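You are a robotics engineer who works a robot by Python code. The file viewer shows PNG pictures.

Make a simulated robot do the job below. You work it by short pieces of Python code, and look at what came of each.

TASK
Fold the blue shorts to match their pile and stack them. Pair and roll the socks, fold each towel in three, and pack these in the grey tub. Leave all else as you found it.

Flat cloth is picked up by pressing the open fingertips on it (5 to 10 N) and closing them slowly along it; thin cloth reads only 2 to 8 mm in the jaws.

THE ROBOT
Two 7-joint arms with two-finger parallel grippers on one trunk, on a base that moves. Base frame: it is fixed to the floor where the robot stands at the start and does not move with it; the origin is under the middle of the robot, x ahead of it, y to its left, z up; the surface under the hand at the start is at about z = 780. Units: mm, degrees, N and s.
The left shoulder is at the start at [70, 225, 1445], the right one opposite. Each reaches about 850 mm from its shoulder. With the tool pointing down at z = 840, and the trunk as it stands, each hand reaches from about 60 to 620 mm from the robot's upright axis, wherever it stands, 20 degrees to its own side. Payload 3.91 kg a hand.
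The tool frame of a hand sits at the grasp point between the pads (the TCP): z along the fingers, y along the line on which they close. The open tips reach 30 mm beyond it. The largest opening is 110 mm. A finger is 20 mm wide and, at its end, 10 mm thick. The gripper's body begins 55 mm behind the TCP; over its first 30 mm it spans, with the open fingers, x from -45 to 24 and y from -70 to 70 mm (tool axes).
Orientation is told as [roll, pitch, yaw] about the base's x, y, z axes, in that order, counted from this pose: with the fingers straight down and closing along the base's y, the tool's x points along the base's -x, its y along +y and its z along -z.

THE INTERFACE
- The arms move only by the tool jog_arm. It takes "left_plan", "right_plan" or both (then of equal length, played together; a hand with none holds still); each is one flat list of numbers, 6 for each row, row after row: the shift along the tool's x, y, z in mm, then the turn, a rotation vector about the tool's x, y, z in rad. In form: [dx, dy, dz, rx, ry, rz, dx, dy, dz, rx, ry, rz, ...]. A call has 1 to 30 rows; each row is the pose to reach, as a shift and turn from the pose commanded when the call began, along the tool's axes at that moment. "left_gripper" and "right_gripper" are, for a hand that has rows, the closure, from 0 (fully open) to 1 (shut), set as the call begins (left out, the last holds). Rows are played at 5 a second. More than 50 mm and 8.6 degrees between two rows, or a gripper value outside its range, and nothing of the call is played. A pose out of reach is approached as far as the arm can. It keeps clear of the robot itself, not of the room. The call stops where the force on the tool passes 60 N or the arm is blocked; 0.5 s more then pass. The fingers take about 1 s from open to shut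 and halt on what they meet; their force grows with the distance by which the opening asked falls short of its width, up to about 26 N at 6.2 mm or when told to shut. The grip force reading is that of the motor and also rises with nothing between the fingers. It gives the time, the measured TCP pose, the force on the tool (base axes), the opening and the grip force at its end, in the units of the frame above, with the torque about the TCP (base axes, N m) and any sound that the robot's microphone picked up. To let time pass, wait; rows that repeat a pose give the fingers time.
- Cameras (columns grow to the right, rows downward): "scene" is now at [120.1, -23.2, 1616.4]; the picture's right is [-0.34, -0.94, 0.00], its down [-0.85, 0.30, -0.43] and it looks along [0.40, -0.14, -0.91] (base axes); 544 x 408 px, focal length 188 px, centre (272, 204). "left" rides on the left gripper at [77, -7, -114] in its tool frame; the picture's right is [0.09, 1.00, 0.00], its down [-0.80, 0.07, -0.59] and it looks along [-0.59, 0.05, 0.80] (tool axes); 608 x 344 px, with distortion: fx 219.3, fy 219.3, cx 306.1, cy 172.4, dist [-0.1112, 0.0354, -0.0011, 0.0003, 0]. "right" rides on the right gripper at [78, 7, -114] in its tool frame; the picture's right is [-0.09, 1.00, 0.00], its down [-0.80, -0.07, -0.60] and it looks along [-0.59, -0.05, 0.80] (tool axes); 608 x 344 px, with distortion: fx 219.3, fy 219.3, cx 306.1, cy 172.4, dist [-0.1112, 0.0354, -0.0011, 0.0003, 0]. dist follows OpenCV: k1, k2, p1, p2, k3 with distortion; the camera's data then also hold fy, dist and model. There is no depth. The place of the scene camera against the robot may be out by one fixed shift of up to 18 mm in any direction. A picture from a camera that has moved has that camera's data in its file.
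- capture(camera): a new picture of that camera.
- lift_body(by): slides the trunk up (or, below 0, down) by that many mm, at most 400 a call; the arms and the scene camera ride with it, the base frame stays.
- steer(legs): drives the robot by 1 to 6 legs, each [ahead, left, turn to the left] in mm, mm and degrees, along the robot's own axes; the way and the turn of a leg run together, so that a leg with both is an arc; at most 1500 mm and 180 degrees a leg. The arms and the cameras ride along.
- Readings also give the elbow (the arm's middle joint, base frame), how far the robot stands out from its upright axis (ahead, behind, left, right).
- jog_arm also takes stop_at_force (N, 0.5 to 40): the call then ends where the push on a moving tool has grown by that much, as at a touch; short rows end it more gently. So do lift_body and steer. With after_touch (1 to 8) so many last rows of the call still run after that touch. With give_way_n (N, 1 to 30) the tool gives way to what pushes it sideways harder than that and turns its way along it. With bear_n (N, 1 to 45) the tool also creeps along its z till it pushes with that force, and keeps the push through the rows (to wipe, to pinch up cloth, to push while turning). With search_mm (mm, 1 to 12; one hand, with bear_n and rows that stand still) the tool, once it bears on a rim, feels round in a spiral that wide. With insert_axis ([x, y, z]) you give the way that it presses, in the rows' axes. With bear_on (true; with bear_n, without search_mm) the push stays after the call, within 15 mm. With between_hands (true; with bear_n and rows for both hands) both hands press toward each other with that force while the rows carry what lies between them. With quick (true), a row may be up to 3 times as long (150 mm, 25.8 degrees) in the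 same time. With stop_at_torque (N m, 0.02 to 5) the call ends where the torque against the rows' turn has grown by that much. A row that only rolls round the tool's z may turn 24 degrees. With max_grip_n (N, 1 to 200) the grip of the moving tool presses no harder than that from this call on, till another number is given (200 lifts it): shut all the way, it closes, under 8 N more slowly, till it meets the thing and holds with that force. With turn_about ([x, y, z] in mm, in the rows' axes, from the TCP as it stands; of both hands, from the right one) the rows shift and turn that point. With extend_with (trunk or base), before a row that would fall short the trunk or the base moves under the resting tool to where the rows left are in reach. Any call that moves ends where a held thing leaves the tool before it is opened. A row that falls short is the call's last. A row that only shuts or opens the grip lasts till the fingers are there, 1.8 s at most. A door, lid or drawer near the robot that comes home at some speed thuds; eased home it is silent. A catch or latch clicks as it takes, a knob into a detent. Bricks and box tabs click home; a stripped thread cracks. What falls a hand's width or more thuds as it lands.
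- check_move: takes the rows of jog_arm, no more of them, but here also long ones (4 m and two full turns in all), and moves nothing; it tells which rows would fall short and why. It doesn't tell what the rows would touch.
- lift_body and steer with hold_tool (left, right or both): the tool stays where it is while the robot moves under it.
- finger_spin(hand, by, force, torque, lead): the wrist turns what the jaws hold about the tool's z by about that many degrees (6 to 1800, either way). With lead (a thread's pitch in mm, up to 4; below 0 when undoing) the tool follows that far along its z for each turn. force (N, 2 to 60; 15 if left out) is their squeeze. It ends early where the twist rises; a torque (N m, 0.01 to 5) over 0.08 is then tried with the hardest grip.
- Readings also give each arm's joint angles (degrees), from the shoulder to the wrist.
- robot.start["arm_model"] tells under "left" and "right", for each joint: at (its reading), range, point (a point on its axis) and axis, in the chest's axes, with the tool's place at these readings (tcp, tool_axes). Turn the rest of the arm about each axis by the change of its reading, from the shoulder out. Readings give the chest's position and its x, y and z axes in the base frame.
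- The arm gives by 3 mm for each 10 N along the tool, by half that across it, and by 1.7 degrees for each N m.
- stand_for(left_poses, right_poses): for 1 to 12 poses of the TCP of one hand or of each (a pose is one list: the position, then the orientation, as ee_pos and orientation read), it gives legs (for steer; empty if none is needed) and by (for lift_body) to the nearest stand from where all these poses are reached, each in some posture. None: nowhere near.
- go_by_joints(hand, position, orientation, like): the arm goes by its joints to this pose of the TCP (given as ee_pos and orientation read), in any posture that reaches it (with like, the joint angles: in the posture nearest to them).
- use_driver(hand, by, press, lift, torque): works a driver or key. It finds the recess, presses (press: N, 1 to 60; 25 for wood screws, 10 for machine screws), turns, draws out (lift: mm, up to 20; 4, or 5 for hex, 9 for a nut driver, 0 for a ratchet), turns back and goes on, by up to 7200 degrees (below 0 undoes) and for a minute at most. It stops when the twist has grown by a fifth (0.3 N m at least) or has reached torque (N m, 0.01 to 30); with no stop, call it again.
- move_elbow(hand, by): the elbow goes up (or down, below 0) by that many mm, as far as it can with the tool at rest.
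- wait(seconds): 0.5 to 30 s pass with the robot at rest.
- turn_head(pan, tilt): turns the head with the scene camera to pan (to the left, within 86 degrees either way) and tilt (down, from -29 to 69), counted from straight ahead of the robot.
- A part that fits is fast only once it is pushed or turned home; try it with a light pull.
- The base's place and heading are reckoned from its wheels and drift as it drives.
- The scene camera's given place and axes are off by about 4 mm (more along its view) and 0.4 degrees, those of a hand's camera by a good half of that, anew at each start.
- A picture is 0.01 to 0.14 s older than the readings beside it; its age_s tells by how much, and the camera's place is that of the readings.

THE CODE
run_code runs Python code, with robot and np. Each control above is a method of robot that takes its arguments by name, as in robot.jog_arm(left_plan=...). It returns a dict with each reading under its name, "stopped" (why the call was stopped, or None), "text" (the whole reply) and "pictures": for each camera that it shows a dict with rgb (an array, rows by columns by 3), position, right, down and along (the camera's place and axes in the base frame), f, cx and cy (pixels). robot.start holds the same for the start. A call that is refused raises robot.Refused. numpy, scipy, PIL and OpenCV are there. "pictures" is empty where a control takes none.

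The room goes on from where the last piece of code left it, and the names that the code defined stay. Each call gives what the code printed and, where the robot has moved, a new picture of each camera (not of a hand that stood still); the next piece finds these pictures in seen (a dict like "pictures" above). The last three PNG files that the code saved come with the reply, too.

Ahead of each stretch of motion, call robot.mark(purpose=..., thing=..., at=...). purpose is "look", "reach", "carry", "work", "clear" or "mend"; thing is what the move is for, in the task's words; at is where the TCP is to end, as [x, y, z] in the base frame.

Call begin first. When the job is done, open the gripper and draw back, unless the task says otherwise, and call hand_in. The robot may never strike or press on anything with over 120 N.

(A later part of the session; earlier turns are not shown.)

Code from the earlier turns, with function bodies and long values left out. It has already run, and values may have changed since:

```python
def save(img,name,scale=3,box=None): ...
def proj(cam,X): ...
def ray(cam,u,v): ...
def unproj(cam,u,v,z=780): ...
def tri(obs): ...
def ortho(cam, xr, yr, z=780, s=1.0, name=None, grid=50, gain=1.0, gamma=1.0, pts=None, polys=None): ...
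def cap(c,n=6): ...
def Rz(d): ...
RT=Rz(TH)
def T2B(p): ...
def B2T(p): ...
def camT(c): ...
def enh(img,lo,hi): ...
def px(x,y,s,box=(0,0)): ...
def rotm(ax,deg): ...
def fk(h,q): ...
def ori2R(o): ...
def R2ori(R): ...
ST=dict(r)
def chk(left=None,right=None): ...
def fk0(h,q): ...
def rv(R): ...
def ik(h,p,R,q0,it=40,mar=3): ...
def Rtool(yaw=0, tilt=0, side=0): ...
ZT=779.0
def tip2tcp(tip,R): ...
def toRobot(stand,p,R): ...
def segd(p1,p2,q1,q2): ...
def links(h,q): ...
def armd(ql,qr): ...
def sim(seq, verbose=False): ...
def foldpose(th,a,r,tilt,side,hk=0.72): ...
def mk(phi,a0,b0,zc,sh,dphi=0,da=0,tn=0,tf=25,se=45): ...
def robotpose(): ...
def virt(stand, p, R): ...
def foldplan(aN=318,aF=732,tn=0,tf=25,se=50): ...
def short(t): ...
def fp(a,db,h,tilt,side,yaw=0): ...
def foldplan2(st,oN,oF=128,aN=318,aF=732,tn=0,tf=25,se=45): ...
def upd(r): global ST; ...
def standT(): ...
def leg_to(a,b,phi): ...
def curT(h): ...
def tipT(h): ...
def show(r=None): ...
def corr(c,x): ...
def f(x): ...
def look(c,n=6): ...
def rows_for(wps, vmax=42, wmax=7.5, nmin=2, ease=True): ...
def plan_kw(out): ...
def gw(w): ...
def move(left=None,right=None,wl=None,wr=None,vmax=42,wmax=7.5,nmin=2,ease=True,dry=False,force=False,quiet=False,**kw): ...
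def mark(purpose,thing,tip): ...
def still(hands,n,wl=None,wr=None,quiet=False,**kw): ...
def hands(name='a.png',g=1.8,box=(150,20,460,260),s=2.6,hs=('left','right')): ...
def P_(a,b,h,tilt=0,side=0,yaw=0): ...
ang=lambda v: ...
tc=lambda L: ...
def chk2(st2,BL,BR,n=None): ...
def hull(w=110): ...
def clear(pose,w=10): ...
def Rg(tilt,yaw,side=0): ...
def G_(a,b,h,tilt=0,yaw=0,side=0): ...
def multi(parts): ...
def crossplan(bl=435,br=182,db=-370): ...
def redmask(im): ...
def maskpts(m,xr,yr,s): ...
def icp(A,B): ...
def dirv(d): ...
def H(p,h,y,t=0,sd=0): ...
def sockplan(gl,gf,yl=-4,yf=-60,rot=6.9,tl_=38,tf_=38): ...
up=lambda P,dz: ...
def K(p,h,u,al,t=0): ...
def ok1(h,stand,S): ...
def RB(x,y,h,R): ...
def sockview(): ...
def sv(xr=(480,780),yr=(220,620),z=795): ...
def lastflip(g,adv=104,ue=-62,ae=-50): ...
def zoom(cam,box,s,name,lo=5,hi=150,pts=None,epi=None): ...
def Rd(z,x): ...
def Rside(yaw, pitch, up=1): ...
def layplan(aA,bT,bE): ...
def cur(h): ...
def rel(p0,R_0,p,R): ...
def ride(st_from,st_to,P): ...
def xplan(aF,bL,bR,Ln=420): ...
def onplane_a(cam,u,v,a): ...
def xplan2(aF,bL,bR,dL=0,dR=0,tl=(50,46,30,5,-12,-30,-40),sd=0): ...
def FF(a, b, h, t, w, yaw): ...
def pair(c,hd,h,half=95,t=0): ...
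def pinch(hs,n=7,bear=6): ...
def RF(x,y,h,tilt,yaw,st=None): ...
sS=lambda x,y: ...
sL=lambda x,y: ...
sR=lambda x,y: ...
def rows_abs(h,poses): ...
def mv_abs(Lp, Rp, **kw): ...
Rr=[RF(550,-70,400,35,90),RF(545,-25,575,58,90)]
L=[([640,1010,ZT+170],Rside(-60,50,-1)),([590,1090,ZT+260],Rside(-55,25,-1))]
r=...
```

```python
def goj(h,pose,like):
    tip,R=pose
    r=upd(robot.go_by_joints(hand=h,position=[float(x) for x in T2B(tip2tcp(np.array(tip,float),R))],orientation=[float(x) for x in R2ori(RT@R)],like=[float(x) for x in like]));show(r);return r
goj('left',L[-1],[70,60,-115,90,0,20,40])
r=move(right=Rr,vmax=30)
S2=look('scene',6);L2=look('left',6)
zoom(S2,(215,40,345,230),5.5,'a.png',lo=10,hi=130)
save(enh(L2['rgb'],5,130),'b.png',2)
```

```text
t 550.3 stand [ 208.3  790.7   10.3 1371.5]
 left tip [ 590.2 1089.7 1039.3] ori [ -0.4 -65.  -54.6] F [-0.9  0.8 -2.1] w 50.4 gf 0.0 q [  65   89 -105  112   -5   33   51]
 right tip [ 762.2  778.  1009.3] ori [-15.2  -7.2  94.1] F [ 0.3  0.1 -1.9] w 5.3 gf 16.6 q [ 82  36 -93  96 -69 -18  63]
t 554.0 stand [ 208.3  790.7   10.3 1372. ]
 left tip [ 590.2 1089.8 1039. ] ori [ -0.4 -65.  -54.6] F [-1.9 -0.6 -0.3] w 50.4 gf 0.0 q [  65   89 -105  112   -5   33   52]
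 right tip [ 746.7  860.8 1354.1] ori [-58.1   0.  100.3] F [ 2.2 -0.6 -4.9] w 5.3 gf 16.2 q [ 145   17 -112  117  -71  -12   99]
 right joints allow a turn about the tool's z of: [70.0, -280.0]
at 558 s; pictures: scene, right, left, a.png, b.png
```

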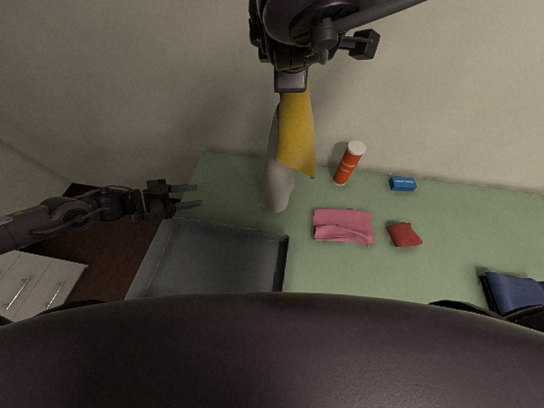

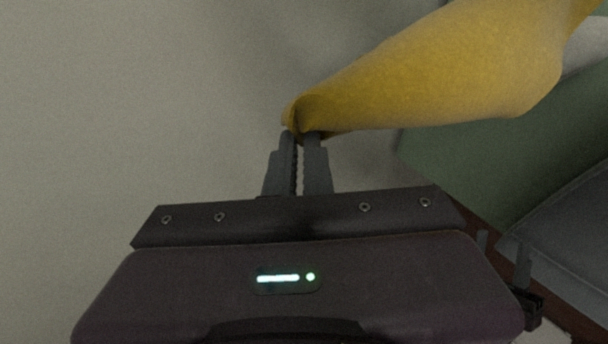

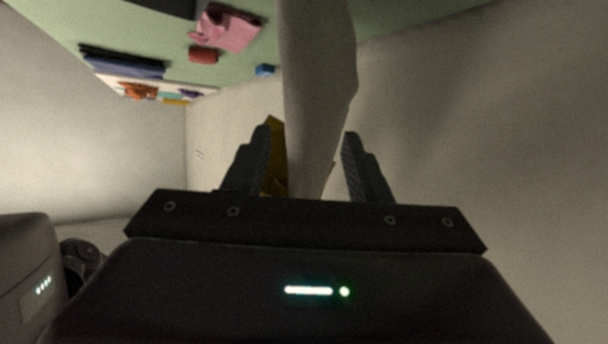

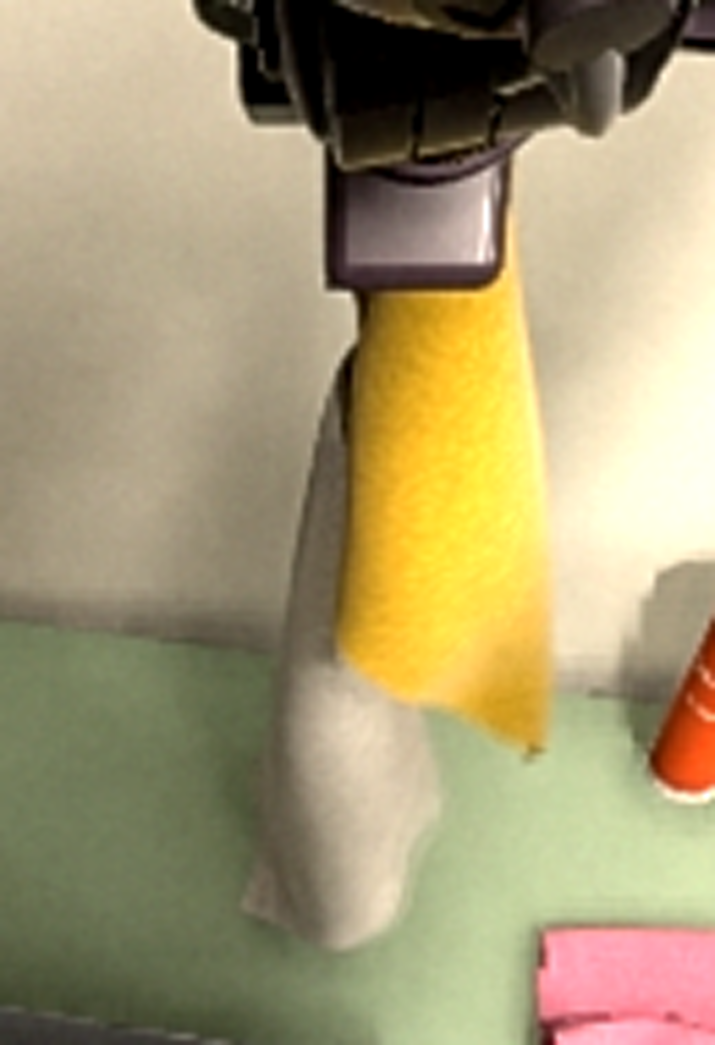

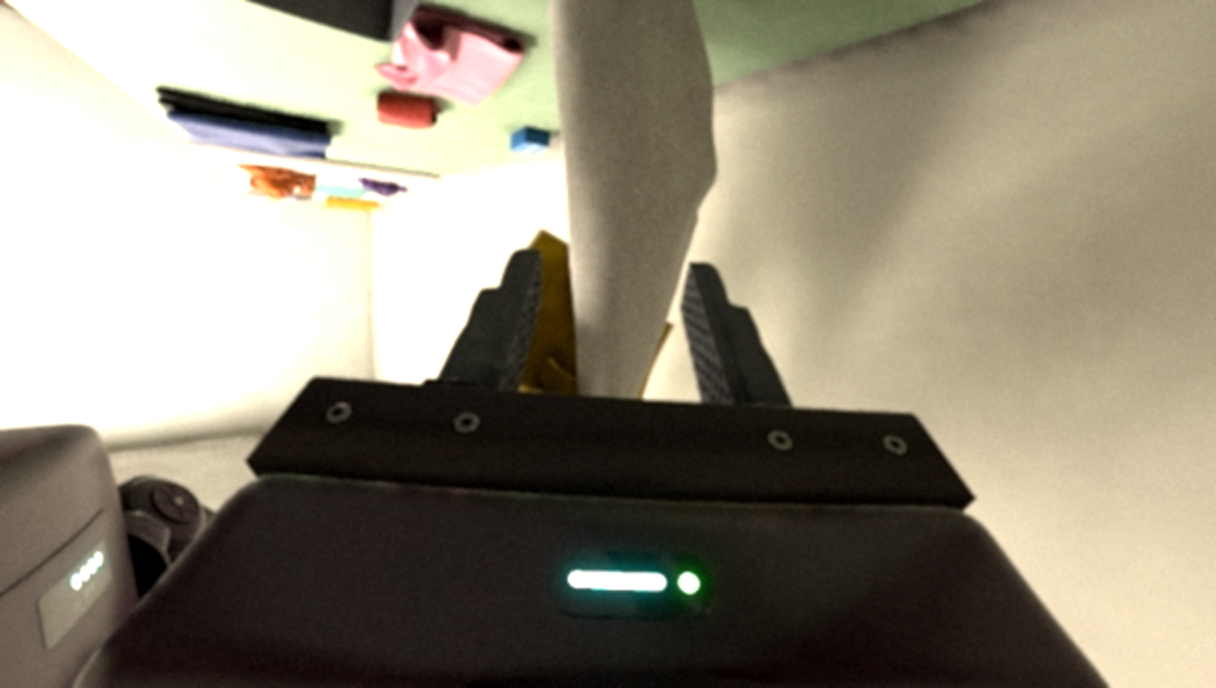

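```python
mark('reach','white towel lowest corner',[720,900,880])
r=upd(robot.lift_body(by=68))
L=[([640,1000,ZT+175],Rside(-55,22,-1))]
if move(left=L,dry=True):
    r=move(left=L,vmax=36)
    S2=look('scene',6);L2=look('left',6)
    zoom(S2,(245,90,335,230),7.5,'a.png',lo=10,hi=130)
    save(enh(L2['rgb'],5,130),'b.png',2)
```

```text
rows 6 every row is in reach
t 562.3 stand [ 208.2  790.7   10.3 1438.9]
 left tip [639.9 999.7 954.2] ori [  0.7 -68.1 -55.5] F [-0.3 -1.1 -1.5] w 50.4 gf 0.1 q [  50   56 -110   85   19   27   54]
 right tip [ 746.8  861.2 1421.5] ori [-58.1   0.  100.3] F [ 2.6 -1.1 -3. ] w 5.3 gf 16.4 q [ 146   17 -112  117  -71  -12   99]
 left joints allow a turn about the tool's z of: [240.0, -180.0]
at 564 s; pictures: scene, right, left, a.png, b.png
```

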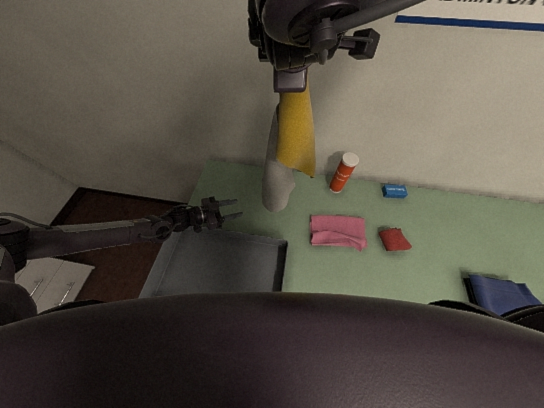

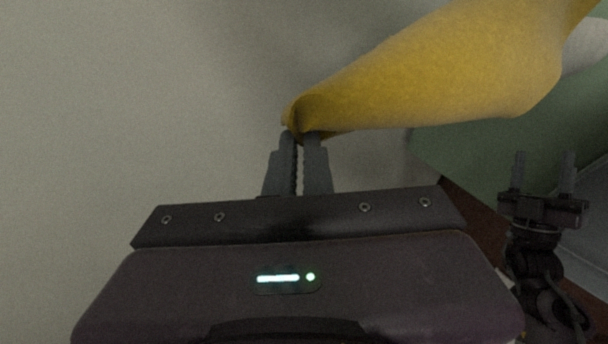

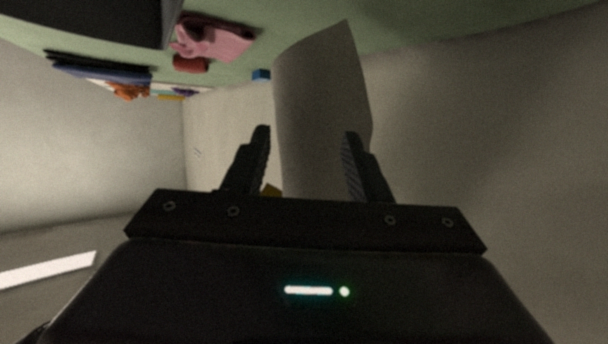

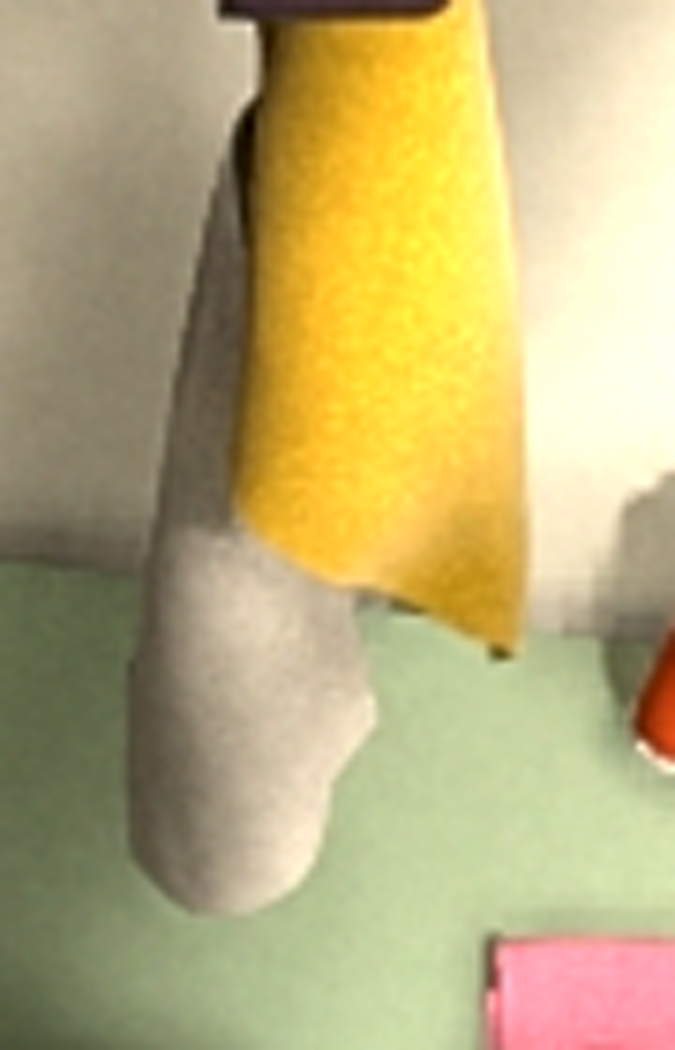

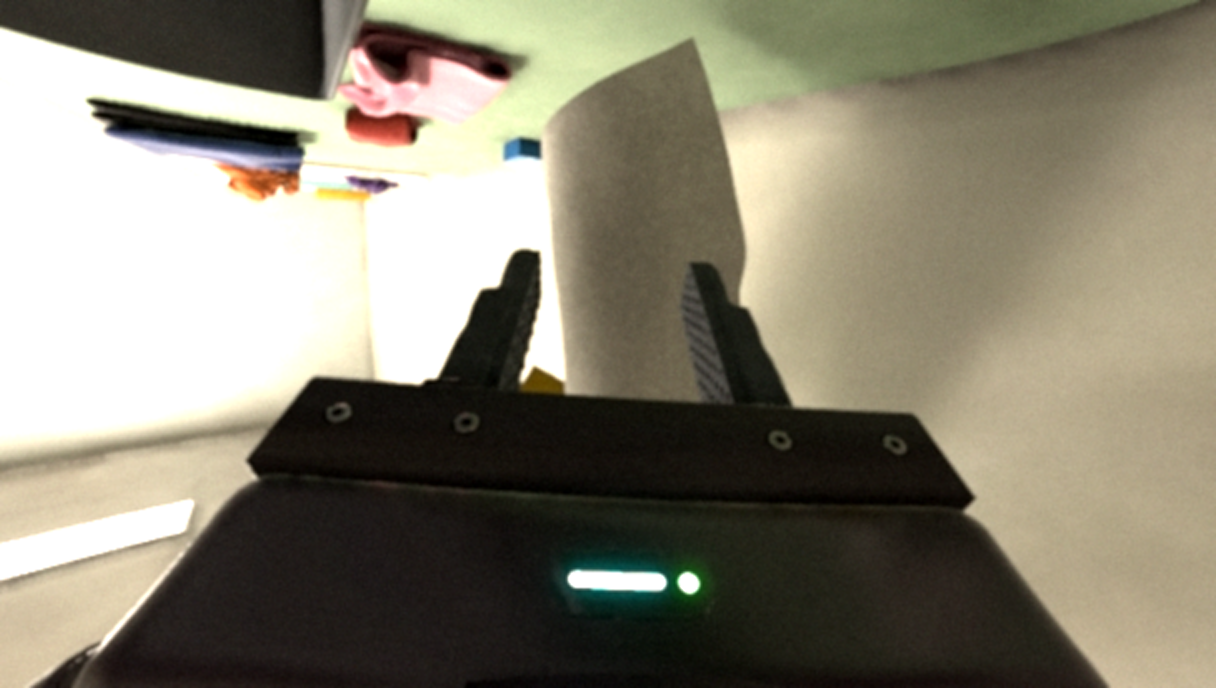

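```python
S2=look('scene',8);L2=look('left',8);R2=look('right',8)
zs=[840,860,880,900,920,950,980,1010]
zoom(S2,(250,140,330,220),12,'a.png',lo=10,hi=130,epi=[(L2,346.5,20,zs[:4]),(L2,272,63,zs[1:6]),(L2,372.5,130,zs[4:])])
zoom(L2,(240,0,400,205),5,'b.png',lo=5,hi=110,epi=[(S2,*px(375,715,7.5,(245,90)),[900,940,980,1020]),(S2,*px(510,655,7.5,(245,90)),[980,1020,1060,1100])])
for z in zs[:4]: print(unproj(L2,346.5,20,z).round())
```

```text
[706. 962. 840.]
[672. 996. 860.]
[ 637. 1031.  880.]
[ 603. 1066.  900.]
at 564 s; pictures: a.png, b.png
```

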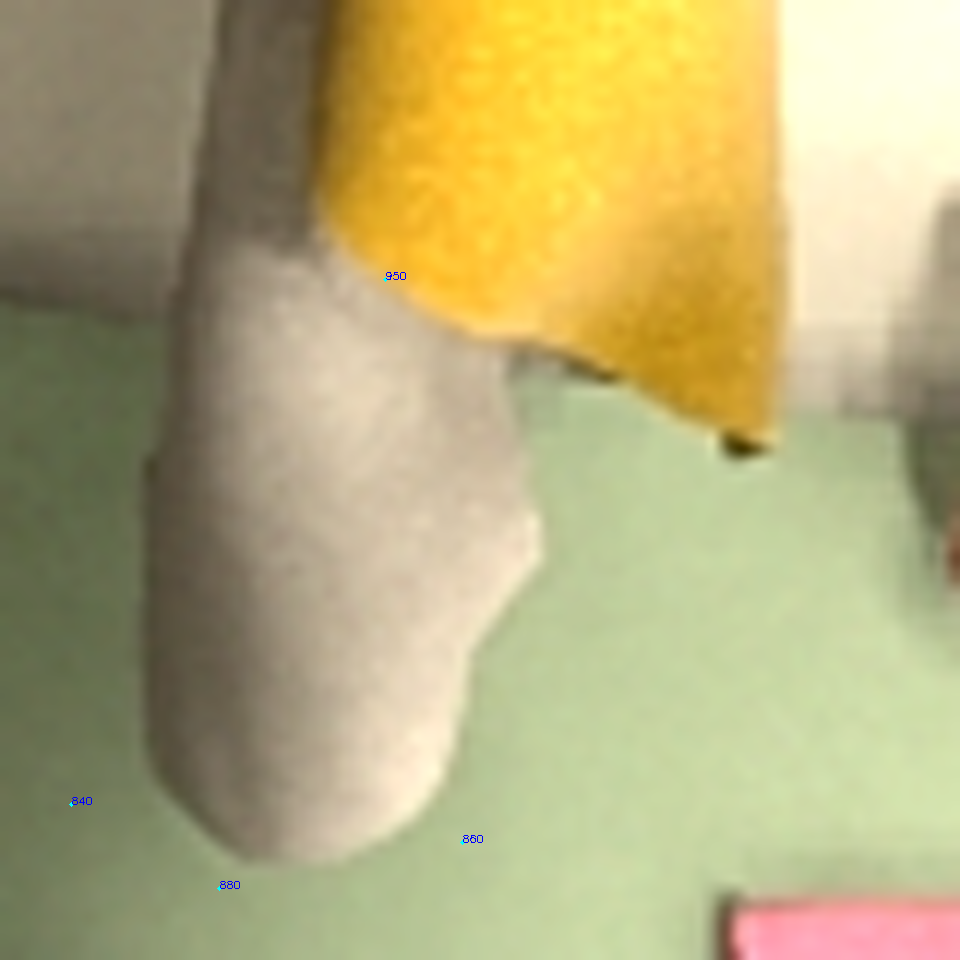

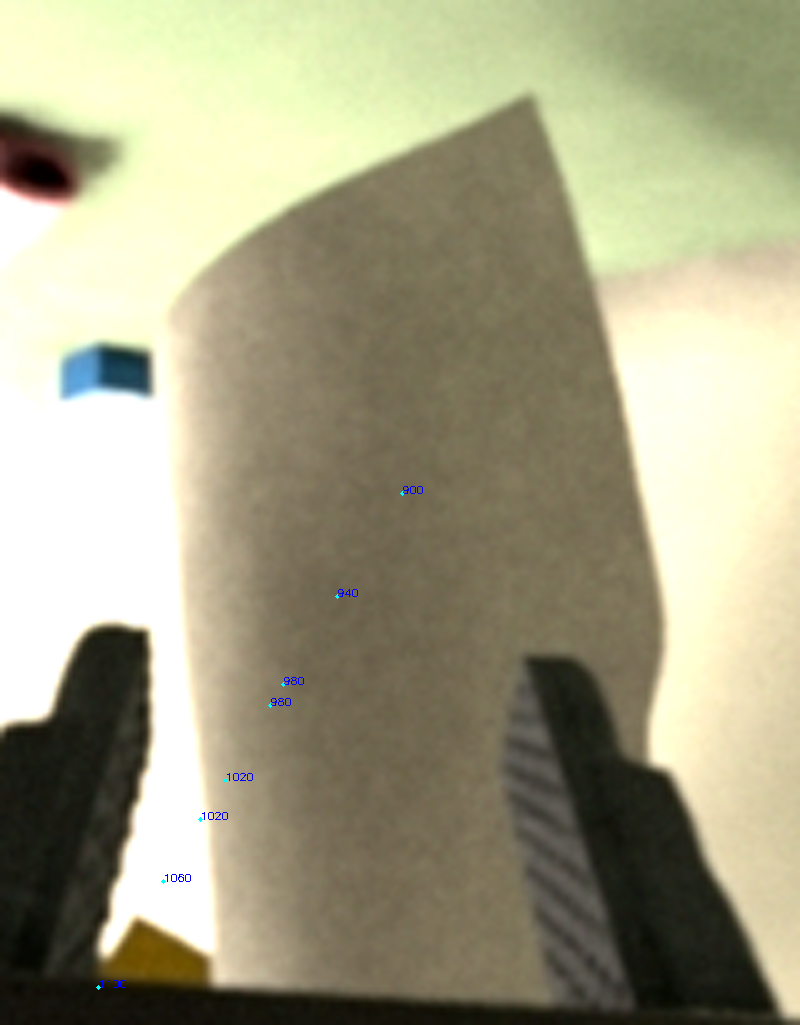

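```python
import inspect
print(standT(), tipT('left'), tipT('right'))
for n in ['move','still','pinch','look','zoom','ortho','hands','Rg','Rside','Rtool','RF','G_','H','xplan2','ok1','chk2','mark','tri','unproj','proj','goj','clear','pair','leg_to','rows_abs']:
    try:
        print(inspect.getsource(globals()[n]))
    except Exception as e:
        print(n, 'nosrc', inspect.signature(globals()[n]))
```

```text
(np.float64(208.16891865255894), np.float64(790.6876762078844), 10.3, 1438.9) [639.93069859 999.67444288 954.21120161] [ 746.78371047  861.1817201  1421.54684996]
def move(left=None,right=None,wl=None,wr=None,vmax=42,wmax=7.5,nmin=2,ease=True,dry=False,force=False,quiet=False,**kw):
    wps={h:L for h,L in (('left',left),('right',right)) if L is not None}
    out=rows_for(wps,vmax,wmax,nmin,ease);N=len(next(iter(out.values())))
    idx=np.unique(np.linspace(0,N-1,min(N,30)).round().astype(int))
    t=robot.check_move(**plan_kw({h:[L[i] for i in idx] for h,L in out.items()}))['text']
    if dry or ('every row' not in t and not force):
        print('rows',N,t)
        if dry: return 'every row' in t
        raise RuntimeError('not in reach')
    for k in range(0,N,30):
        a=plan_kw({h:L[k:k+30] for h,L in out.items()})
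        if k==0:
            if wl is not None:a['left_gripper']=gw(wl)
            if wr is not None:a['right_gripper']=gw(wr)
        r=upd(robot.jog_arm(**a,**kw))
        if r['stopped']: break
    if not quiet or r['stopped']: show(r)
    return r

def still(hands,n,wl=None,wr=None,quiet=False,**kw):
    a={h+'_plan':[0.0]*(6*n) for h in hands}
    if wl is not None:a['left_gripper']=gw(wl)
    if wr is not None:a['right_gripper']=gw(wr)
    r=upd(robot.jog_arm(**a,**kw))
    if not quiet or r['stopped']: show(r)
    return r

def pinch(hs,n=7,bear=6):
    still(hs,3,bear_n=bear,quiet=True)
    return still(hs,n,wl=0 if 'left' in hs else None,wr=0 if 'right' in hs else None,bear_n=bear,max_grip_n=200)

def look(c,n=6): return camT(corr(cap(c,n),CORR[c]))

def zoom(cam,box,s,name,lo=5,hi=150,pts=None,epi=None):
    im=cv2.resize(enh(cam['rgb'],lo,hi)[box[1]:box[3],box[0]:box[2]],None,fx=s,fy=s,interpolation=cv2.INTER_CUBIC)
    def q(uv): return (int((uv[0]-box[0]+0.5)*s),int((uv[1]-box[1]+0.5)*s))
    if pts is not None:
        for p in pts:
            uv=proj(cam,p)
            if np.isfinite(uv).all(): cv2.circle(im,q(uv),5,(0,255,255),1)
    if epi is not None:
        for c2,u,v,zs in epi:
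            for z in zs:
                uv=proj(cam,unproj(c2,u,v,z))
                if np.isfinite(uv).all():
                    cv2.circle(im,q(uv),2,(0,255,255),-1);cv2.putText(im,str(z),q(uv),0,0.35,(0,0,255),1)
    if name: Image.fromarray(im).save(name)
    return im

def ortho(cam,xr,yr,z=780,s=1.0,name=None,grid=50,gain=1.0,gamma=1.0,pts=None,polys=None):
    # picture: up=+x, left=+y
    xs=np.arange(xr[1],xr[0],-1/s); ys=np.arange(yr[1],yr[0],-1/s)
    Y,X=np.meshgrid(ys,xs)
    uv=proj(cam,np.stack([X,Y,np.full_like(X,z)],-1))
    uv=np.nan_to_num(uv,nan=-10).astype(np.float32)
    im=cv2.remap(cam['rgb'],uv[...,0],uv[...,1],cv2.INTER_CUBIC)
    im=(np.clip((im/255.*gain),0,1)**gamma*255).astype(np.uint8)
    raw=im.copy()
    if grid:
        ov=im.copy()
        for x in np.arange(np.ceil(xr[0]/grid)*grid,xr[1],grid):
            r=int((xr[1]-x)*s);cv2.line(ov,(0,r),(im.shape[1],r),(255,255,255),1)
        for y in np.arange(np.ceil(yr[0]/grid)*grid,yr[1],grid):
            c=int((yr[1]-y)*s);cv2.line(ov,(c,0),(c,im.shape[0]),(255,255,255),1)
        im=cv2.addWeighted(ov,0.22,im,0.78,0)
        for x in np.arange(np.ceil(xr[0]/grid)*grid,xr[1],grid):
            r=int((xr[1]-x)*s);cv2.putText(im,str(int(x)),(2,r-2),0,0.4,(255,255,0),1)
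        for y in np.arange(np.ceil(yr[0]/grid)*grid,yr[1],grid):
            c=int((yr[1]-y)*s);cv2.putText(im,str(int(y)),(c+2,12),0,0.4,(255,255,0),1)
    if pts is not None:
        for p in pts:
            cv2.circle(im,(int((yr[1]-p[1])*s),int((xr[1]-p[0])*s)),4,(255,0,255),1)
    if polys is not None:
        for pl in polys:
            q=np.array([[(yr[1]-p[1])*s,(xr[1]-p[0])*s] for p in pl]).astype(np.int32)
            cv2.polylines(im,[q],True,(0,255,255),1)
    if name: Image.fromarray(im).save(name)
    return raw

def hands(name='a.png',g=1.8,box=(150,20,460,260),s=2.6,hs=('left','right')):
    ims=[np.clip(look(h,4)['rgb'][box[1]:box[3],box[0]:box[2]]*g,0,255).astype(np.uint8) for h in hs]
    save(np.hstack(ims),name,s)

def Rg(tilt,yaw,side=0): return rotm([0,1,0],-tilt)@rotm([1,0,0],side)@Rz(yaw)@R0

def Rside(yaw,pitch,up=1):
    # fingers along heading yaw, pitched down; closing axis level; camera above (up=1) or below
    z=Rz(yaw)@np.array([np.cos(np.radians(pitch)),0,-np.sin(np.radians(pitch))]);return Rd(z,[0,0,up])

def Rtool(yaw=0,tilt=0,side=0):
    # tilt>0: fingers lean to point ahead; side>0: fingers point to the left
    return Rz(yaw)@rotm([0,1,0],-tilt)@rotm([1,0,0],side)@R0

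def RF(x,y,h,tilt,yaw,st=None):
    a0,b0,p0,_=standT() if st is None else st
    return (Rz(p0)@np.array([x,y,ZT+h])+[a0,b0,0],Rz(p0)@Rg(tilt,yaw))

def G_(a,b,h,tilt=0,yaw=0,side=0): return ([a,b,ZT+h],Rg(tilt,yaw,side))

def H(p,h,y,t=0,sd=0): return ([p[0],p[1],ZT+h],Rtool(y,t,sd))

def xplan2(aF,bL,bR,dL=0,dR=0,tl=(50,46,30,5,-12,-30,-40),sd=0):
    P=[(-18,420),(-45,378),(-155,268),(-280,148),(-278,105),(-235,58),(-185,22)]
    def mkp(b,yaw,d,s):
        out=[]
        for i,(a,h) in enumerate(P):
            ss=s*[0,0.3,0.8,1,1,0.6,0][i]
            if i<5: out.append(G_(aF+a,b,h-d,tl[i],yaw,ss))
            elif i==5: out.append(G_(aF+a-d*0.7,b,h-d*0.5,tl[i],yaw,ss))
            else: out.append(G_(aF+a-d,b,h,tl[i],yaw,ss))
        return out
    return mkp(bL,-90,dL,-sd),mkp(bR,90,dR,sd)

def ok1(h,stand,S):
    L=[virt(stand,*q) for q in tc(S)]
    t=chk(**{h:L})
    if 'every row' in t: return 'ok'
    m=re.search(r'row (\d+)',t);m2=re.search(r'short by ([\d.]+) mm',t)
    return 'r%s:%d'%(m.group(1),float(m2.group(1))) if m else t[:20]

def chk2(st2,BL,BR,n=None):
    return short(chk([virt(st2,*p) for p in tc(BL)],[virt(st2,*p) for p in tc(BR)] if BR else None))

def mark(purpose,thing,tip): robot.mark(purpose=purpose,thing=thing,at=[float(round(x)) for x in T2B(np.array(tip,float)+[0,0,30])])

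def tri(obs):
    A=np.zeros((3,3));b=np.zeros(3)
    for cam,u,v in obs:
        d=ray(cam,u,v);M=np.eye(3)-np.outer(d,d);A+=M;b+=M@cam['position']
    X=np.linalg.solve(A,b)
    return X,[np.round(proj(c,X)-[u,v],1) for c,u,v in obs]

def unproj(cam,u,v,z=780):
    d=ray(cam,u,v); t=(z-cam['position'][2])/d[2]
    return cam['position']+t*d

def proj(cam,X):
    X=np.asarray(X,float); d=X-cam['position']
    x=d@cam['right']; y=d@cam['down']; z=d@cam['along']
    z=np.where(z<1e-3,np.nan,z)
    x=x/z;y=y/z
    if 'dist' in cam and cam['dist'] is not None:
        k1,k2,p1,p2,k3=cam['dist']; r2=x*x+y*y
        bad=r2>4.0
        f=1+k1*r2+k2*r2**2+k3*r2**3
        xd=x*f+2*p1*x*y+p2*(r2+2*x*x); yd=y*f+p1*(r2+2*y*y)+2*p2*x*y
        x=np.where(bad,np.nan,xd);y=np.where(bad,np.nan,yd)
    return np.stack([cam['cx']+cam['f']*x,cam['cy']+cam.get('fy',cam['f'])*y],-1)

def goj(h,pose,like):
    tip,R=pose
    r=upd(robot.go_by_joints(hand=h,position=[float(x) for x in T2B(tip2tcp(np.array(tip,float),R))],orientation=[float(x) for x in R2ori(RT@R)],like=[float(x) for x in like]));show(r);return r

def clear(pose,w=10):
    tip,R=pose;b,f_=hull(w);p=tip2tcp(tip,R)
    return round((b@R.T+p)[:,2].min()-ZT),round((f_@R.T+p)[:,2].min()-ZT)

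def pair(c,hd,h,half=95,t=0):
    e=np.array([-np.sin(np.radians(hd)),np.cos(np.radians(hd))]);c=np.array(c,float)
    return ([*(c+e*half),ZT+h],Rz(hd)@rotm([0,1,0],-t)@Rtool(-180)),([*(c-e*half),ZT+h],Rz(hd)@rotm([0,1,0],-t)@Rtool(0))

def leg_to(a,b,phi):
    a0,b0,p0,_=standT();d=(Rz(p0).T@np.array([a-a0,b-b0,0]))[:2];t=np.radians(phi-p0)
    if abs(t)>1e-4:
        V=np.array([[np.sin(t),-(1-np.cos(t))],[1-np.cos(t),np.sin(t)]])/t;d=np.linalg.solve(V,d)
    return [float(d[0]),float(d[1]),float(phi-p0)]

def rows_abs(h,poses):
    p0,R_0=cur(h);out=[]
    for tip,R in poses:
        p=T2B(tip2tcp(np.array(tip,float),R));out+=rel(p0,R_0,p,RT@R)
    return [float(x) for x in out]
at 564 s; pictures: none, as the robot has not moved
```

```python
S=look('scene',8);Lc=look('left',8);Rc=look('right',8)
zoom(S,(0,0,544,408),2.2,'a.png',5,200)
zoom(Lc,(0,0,608,344),2,'b.png',5,150)
zoom(Rc,(0,0,608,344),2,'c.png',5,150)
print(S['position'],Lc['position'],Rc['position'])
```

```text
[ 331.78824275  816.04576586 1613.7       ] [ 540.47336377 1128.89253388  936.2       ] [ 632.34316445  761.98248975 1491.33277056]
at 564 s; pictures: a.png, b.png, c.png
```

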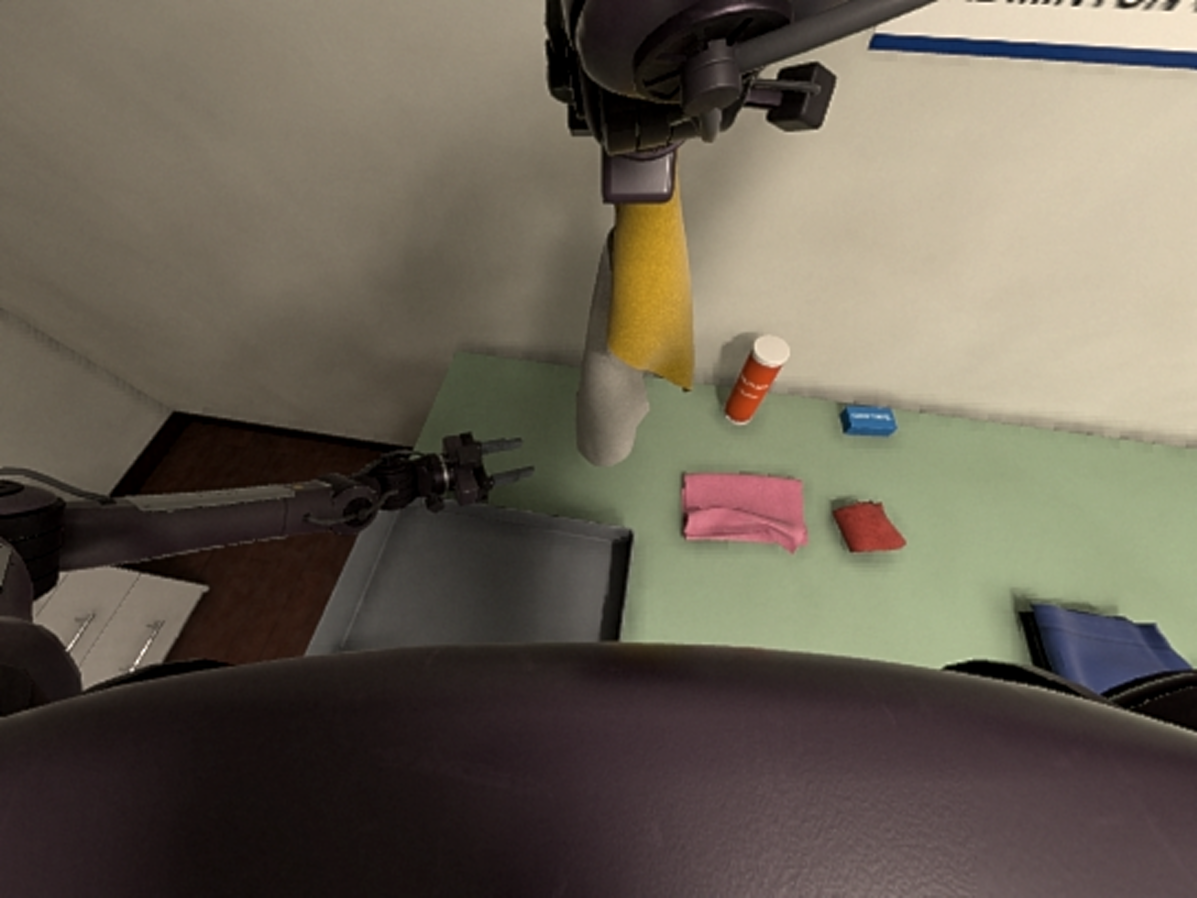

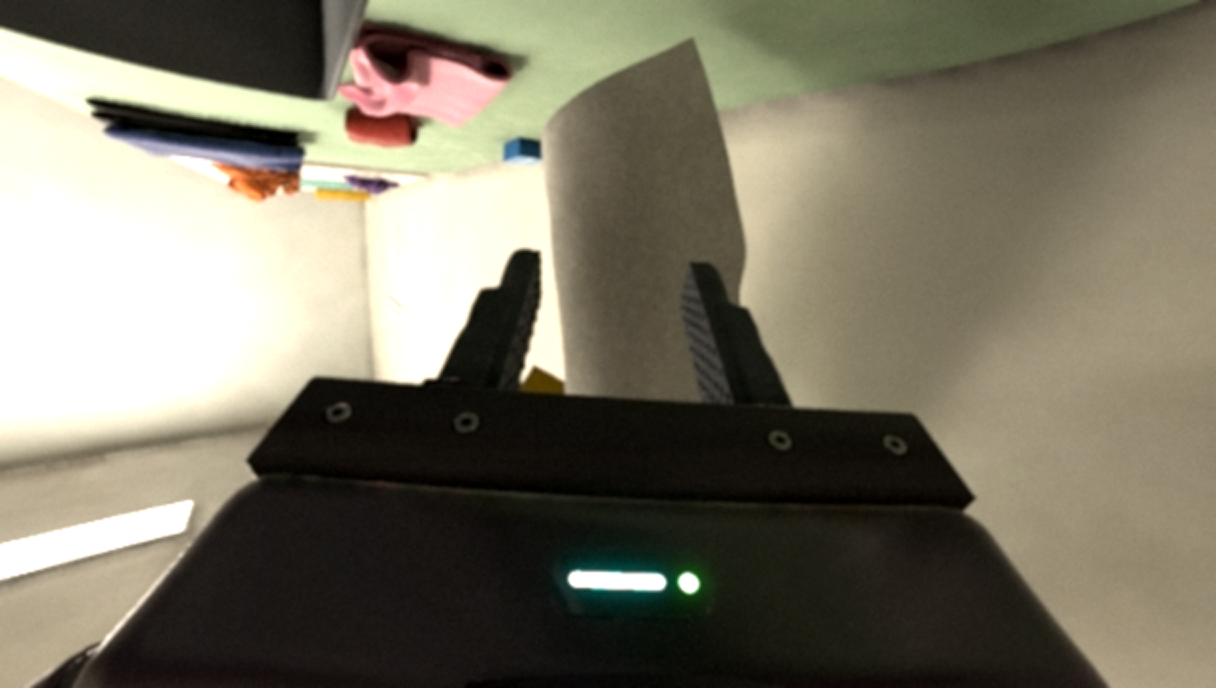

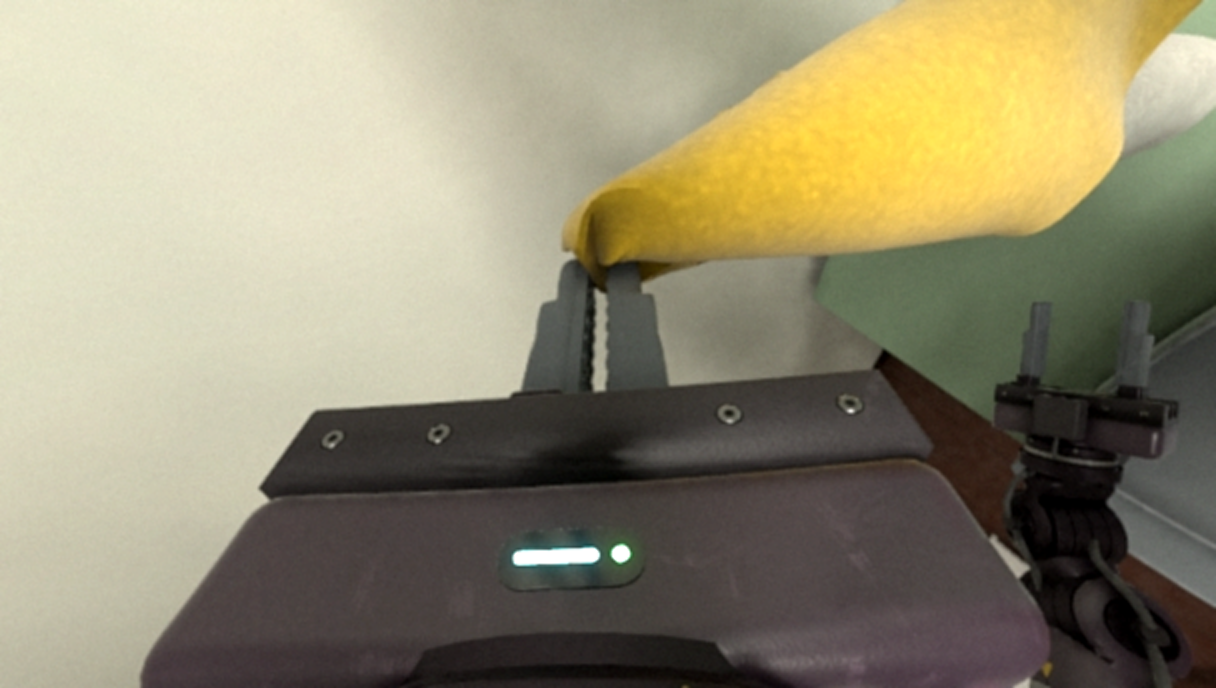

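```python
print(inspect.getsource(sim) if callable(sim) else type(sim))
print(tri([(S,313.5,177),(Lc,268,184)]))
for u,v in [(633,530),(620,640),(445,505),(395,515),(310,650)]:
    print('rim',np.round(unproj(S,u/2.2,v/2.2,870)))
for u,v in [(612,540),(600,640),(345,648),(400,520)]:
    print('floor',np.round(unproj(S,u/2.2,v/2.2,783)))
print(ST['text'] if 'text' in ST else ST.keys())
zoom(S,(130,120,380,300),5,'a.png',5,170)
```

```text
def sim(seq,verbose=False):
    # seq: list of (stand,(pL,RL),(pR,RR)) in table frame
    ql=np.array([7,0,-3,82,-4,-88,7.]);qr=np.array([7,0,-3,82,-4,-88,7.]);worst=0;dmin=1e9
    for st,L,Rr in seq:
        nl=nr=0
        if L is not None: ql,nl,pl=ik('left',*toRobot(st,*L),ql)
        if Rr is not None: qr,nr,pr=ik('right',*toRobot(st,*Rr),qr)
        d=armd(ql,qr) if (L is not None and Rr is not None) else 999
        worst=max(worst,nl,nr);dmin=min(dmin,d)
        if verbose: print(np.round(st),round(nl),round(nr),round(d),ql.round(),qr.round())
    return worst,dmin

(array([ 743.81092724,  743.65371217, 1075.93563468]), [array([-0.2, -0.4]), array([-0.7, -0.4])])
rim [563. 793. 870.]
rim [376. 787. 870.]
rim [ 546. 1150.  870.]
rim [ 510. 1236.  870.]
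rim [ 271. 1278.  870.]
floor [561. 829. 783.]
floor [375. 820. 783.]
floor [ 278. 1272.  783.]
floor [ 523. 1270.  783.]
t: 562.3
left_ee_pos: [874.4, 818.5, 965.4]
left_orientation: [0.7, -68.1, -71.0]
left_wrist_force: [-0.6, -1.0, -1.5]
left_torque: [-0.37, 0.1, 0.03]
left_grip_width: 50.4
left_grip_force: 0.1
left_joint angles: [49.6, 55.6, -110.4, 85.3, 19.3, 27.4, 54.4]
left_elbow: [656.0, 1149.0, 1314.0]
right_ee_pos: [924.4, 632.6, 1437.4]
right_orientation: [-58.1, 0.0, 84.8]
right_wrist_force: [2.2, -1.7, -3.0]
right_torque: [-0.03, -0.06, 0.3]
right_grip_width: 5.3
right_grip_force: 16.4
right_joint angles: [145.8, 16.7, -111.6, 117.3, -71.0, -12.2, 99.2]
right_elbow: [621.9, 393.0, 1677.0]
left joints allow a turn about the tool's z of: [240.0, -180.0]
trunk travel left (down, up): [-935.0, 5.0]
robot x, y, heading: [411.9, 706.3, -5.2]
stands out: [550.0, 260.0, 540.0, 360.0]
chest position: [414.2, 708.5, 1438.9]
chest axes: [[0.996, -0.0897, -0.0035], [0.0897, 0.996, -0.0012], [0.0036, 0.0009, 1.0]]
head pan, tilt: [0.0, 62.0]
at 564 s; pictures: a.png
```

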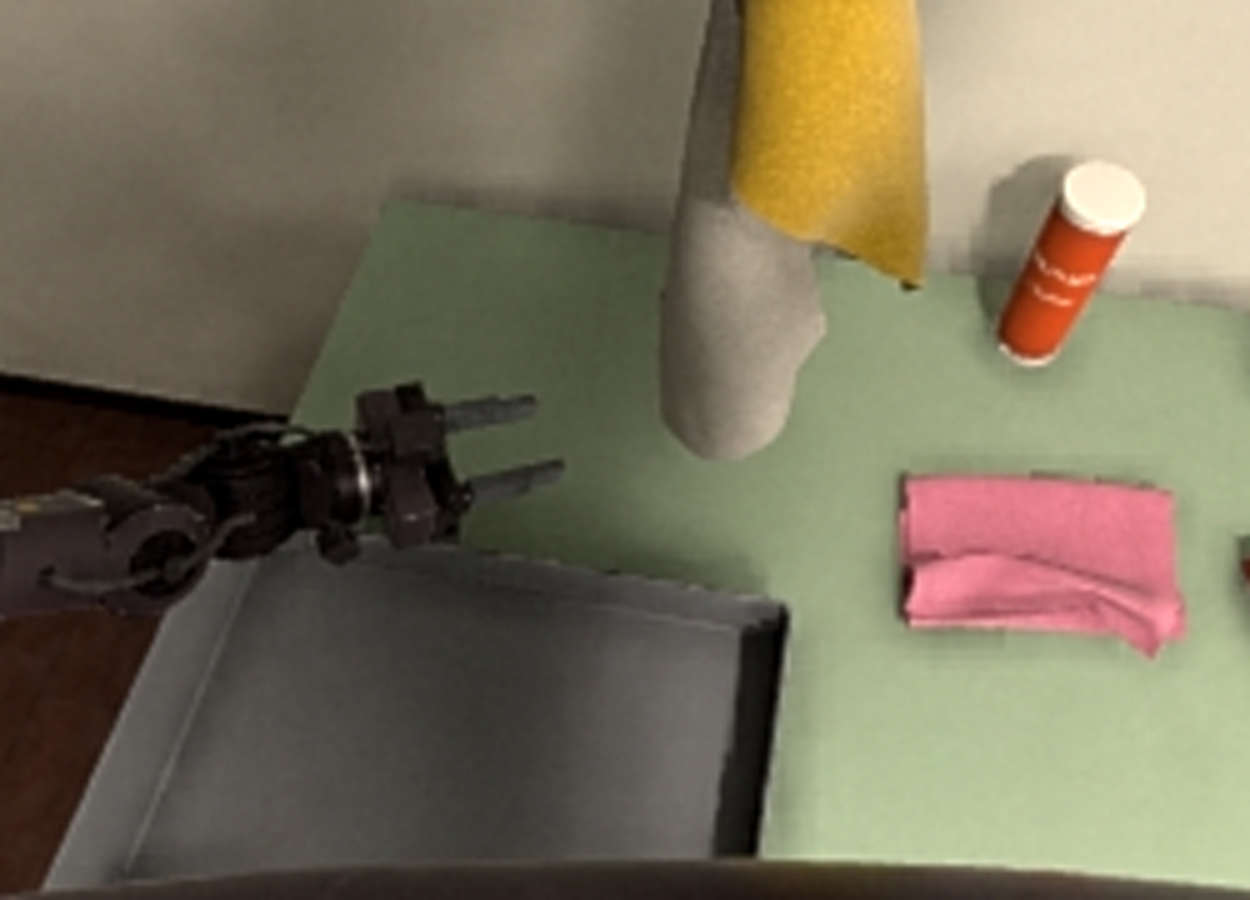

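```python
st=(208,940,10.3,1438.9)
Rr0=curT('right')[1]
PR=[([850,1048,ZT+632],Rz(5)@Rg(62,90)),([828,1056,ZT+608],Rz(5)@Rg(60,90)),([690,1090,ZT+466],Rz(5)@Rg(45,90))]
PL=[([660,1270,ZT+200],Rz(0)@Rg(20,-90)),([700,1290,ZT+190],Rg(20,-90)),([720,1290,ZT+180],Rg(20,-90))]
print(ok1('right',st,PR),ok1('left',st,PL))
mark('carry','white towel',[747,1010,1421])
r=upd(robot.steer(legs=[leg_to(208,940,10.3)]));show(r)
print(standT(),tipT('left'),tipT('right'))
S=look('scene',8)
zoom(S,(130,100,380,300),4,'a.png',5,170)
ortho(S,(400,1020),(600,1400),779,1.4,'b.png',50,1.5)
```

```text
ok ok
t 566.2 stand [ 200.8  945.    10.3 1438.9]
 left tip [ 638.  1154.8  954. ] ori [  0.6 -68.1 -55.5] F [ 0.2 -0.5 -2.4] w 50.4 gf 0.0 q [  50   56 -110   85   19   27   54]
 right tip [ 744.5 1016.1 1421.3] ori [-5.810e+01  1.000e-01  1.002e+02] F [-0.2 -2.  -3.2] w 5.3 gf 16.6 q [ 146   17 -112  117  -71  -12   99]
(np.float64(200.75589383197973), np.float64(945.0196141306924), 10.3, 1438.9) [ 637.96187192 1154.77154131  954.01098006] [ 744.48507753 1016.13105813 1421.3468741 ]
at 569 s; pictures: scene, right, left, a.png, b.png
```

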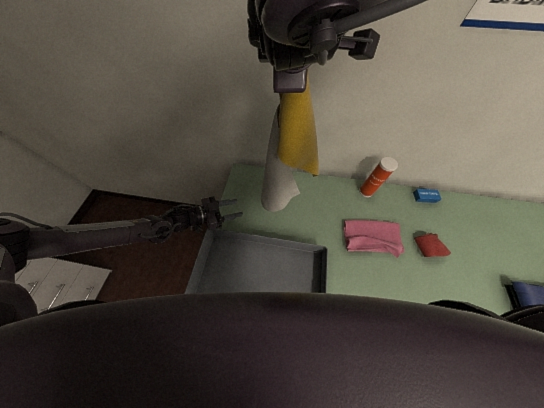

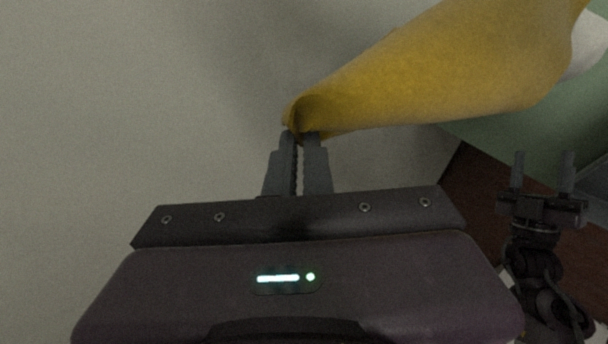

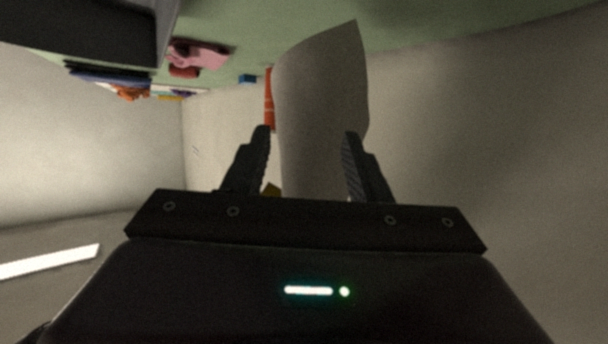

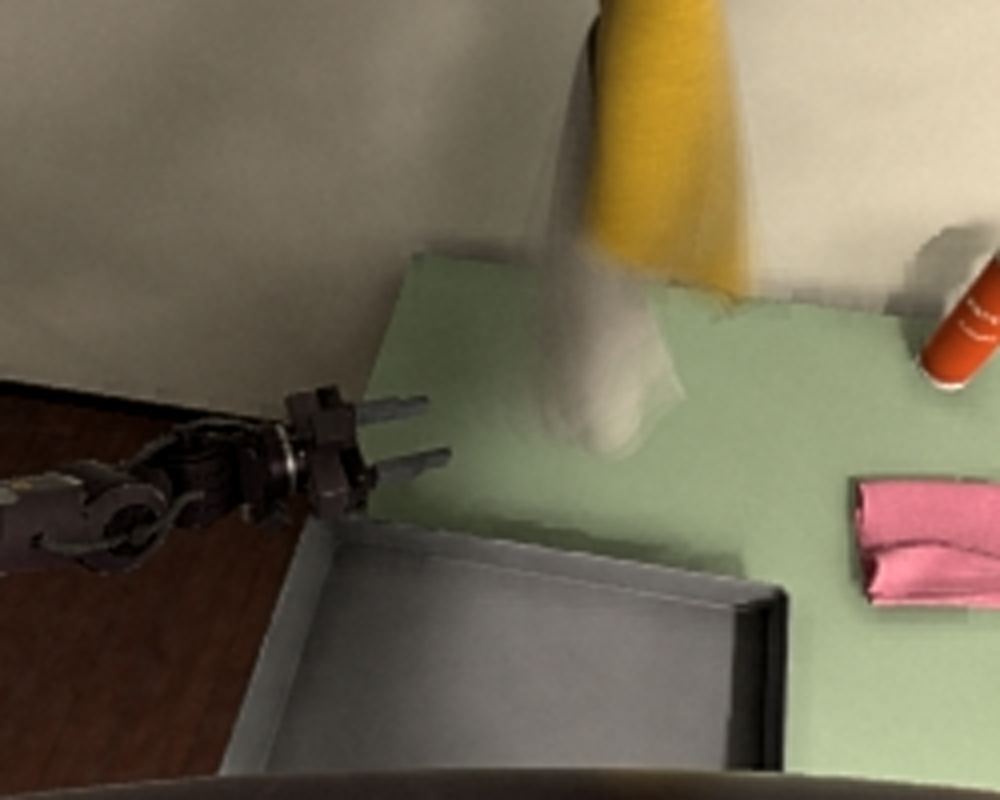

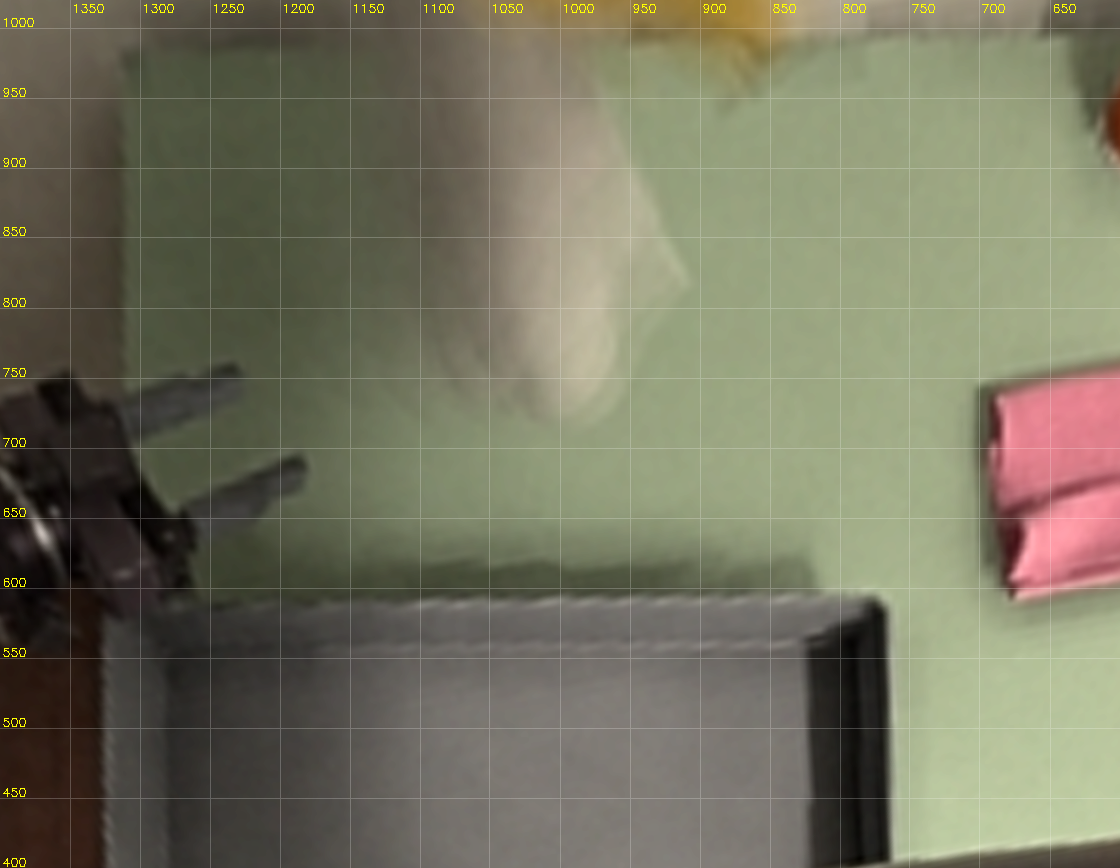

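```python
PR=[([845,1048,ZT+634],Rz(5)@Rg(62,90)),([826,1056,ZT+608],Rz(5)@Rg(60,90)),([690,1085,ZT+466],Rz(5)@Rg(45,90))]
PL=[([660,1280,ZT+210],Rg(20,-90)),([675,1290,ZT+205],Rg(20,-90)),([720,1290,ZT+190],Rg(20,-90))]
if move(left=PL,right=PR,dry=True):
    mark('carry','white towel',PR[-1][0])
    move(left=PL,right=PR,wl=40,vmax=24)
    S=look('scene',6);Lc=look('left',4)
    ortho(S,(500,1020),(700,1400),779,1.6,'a.png',50,1.5)
    zoom(Lc,(0,0,608,344),2,'b.png',5,150)
```

```text
rows 25 every row is in reach
t 579.3 stand [ 200.8  944.9   10.2 1438.9]
 left tip [ 719.9 1290.3  968.6] ori [ 20.1   0.  -89.9] F [ 1.4  0.2 -0.1] w 40.3 gf 0.0 q [  85   45 -120   87  -39  -13   30]
 right tip [ 690.4 1084.5 1244.9] ori [-45.2   0.3  95. ] F [ 2.3 -1.7 -1.7] w 5.1 gf 16.8 q [ 129   -8 -115  107  -72  -12  118]
 left joints allow a turn about the tool's z of: [210.0, -160.0] | right joints allow a turn about the tool's z of: [60.0, -70.0]
at 582 s; pictures: scene, right, left, a.png, b.png
```

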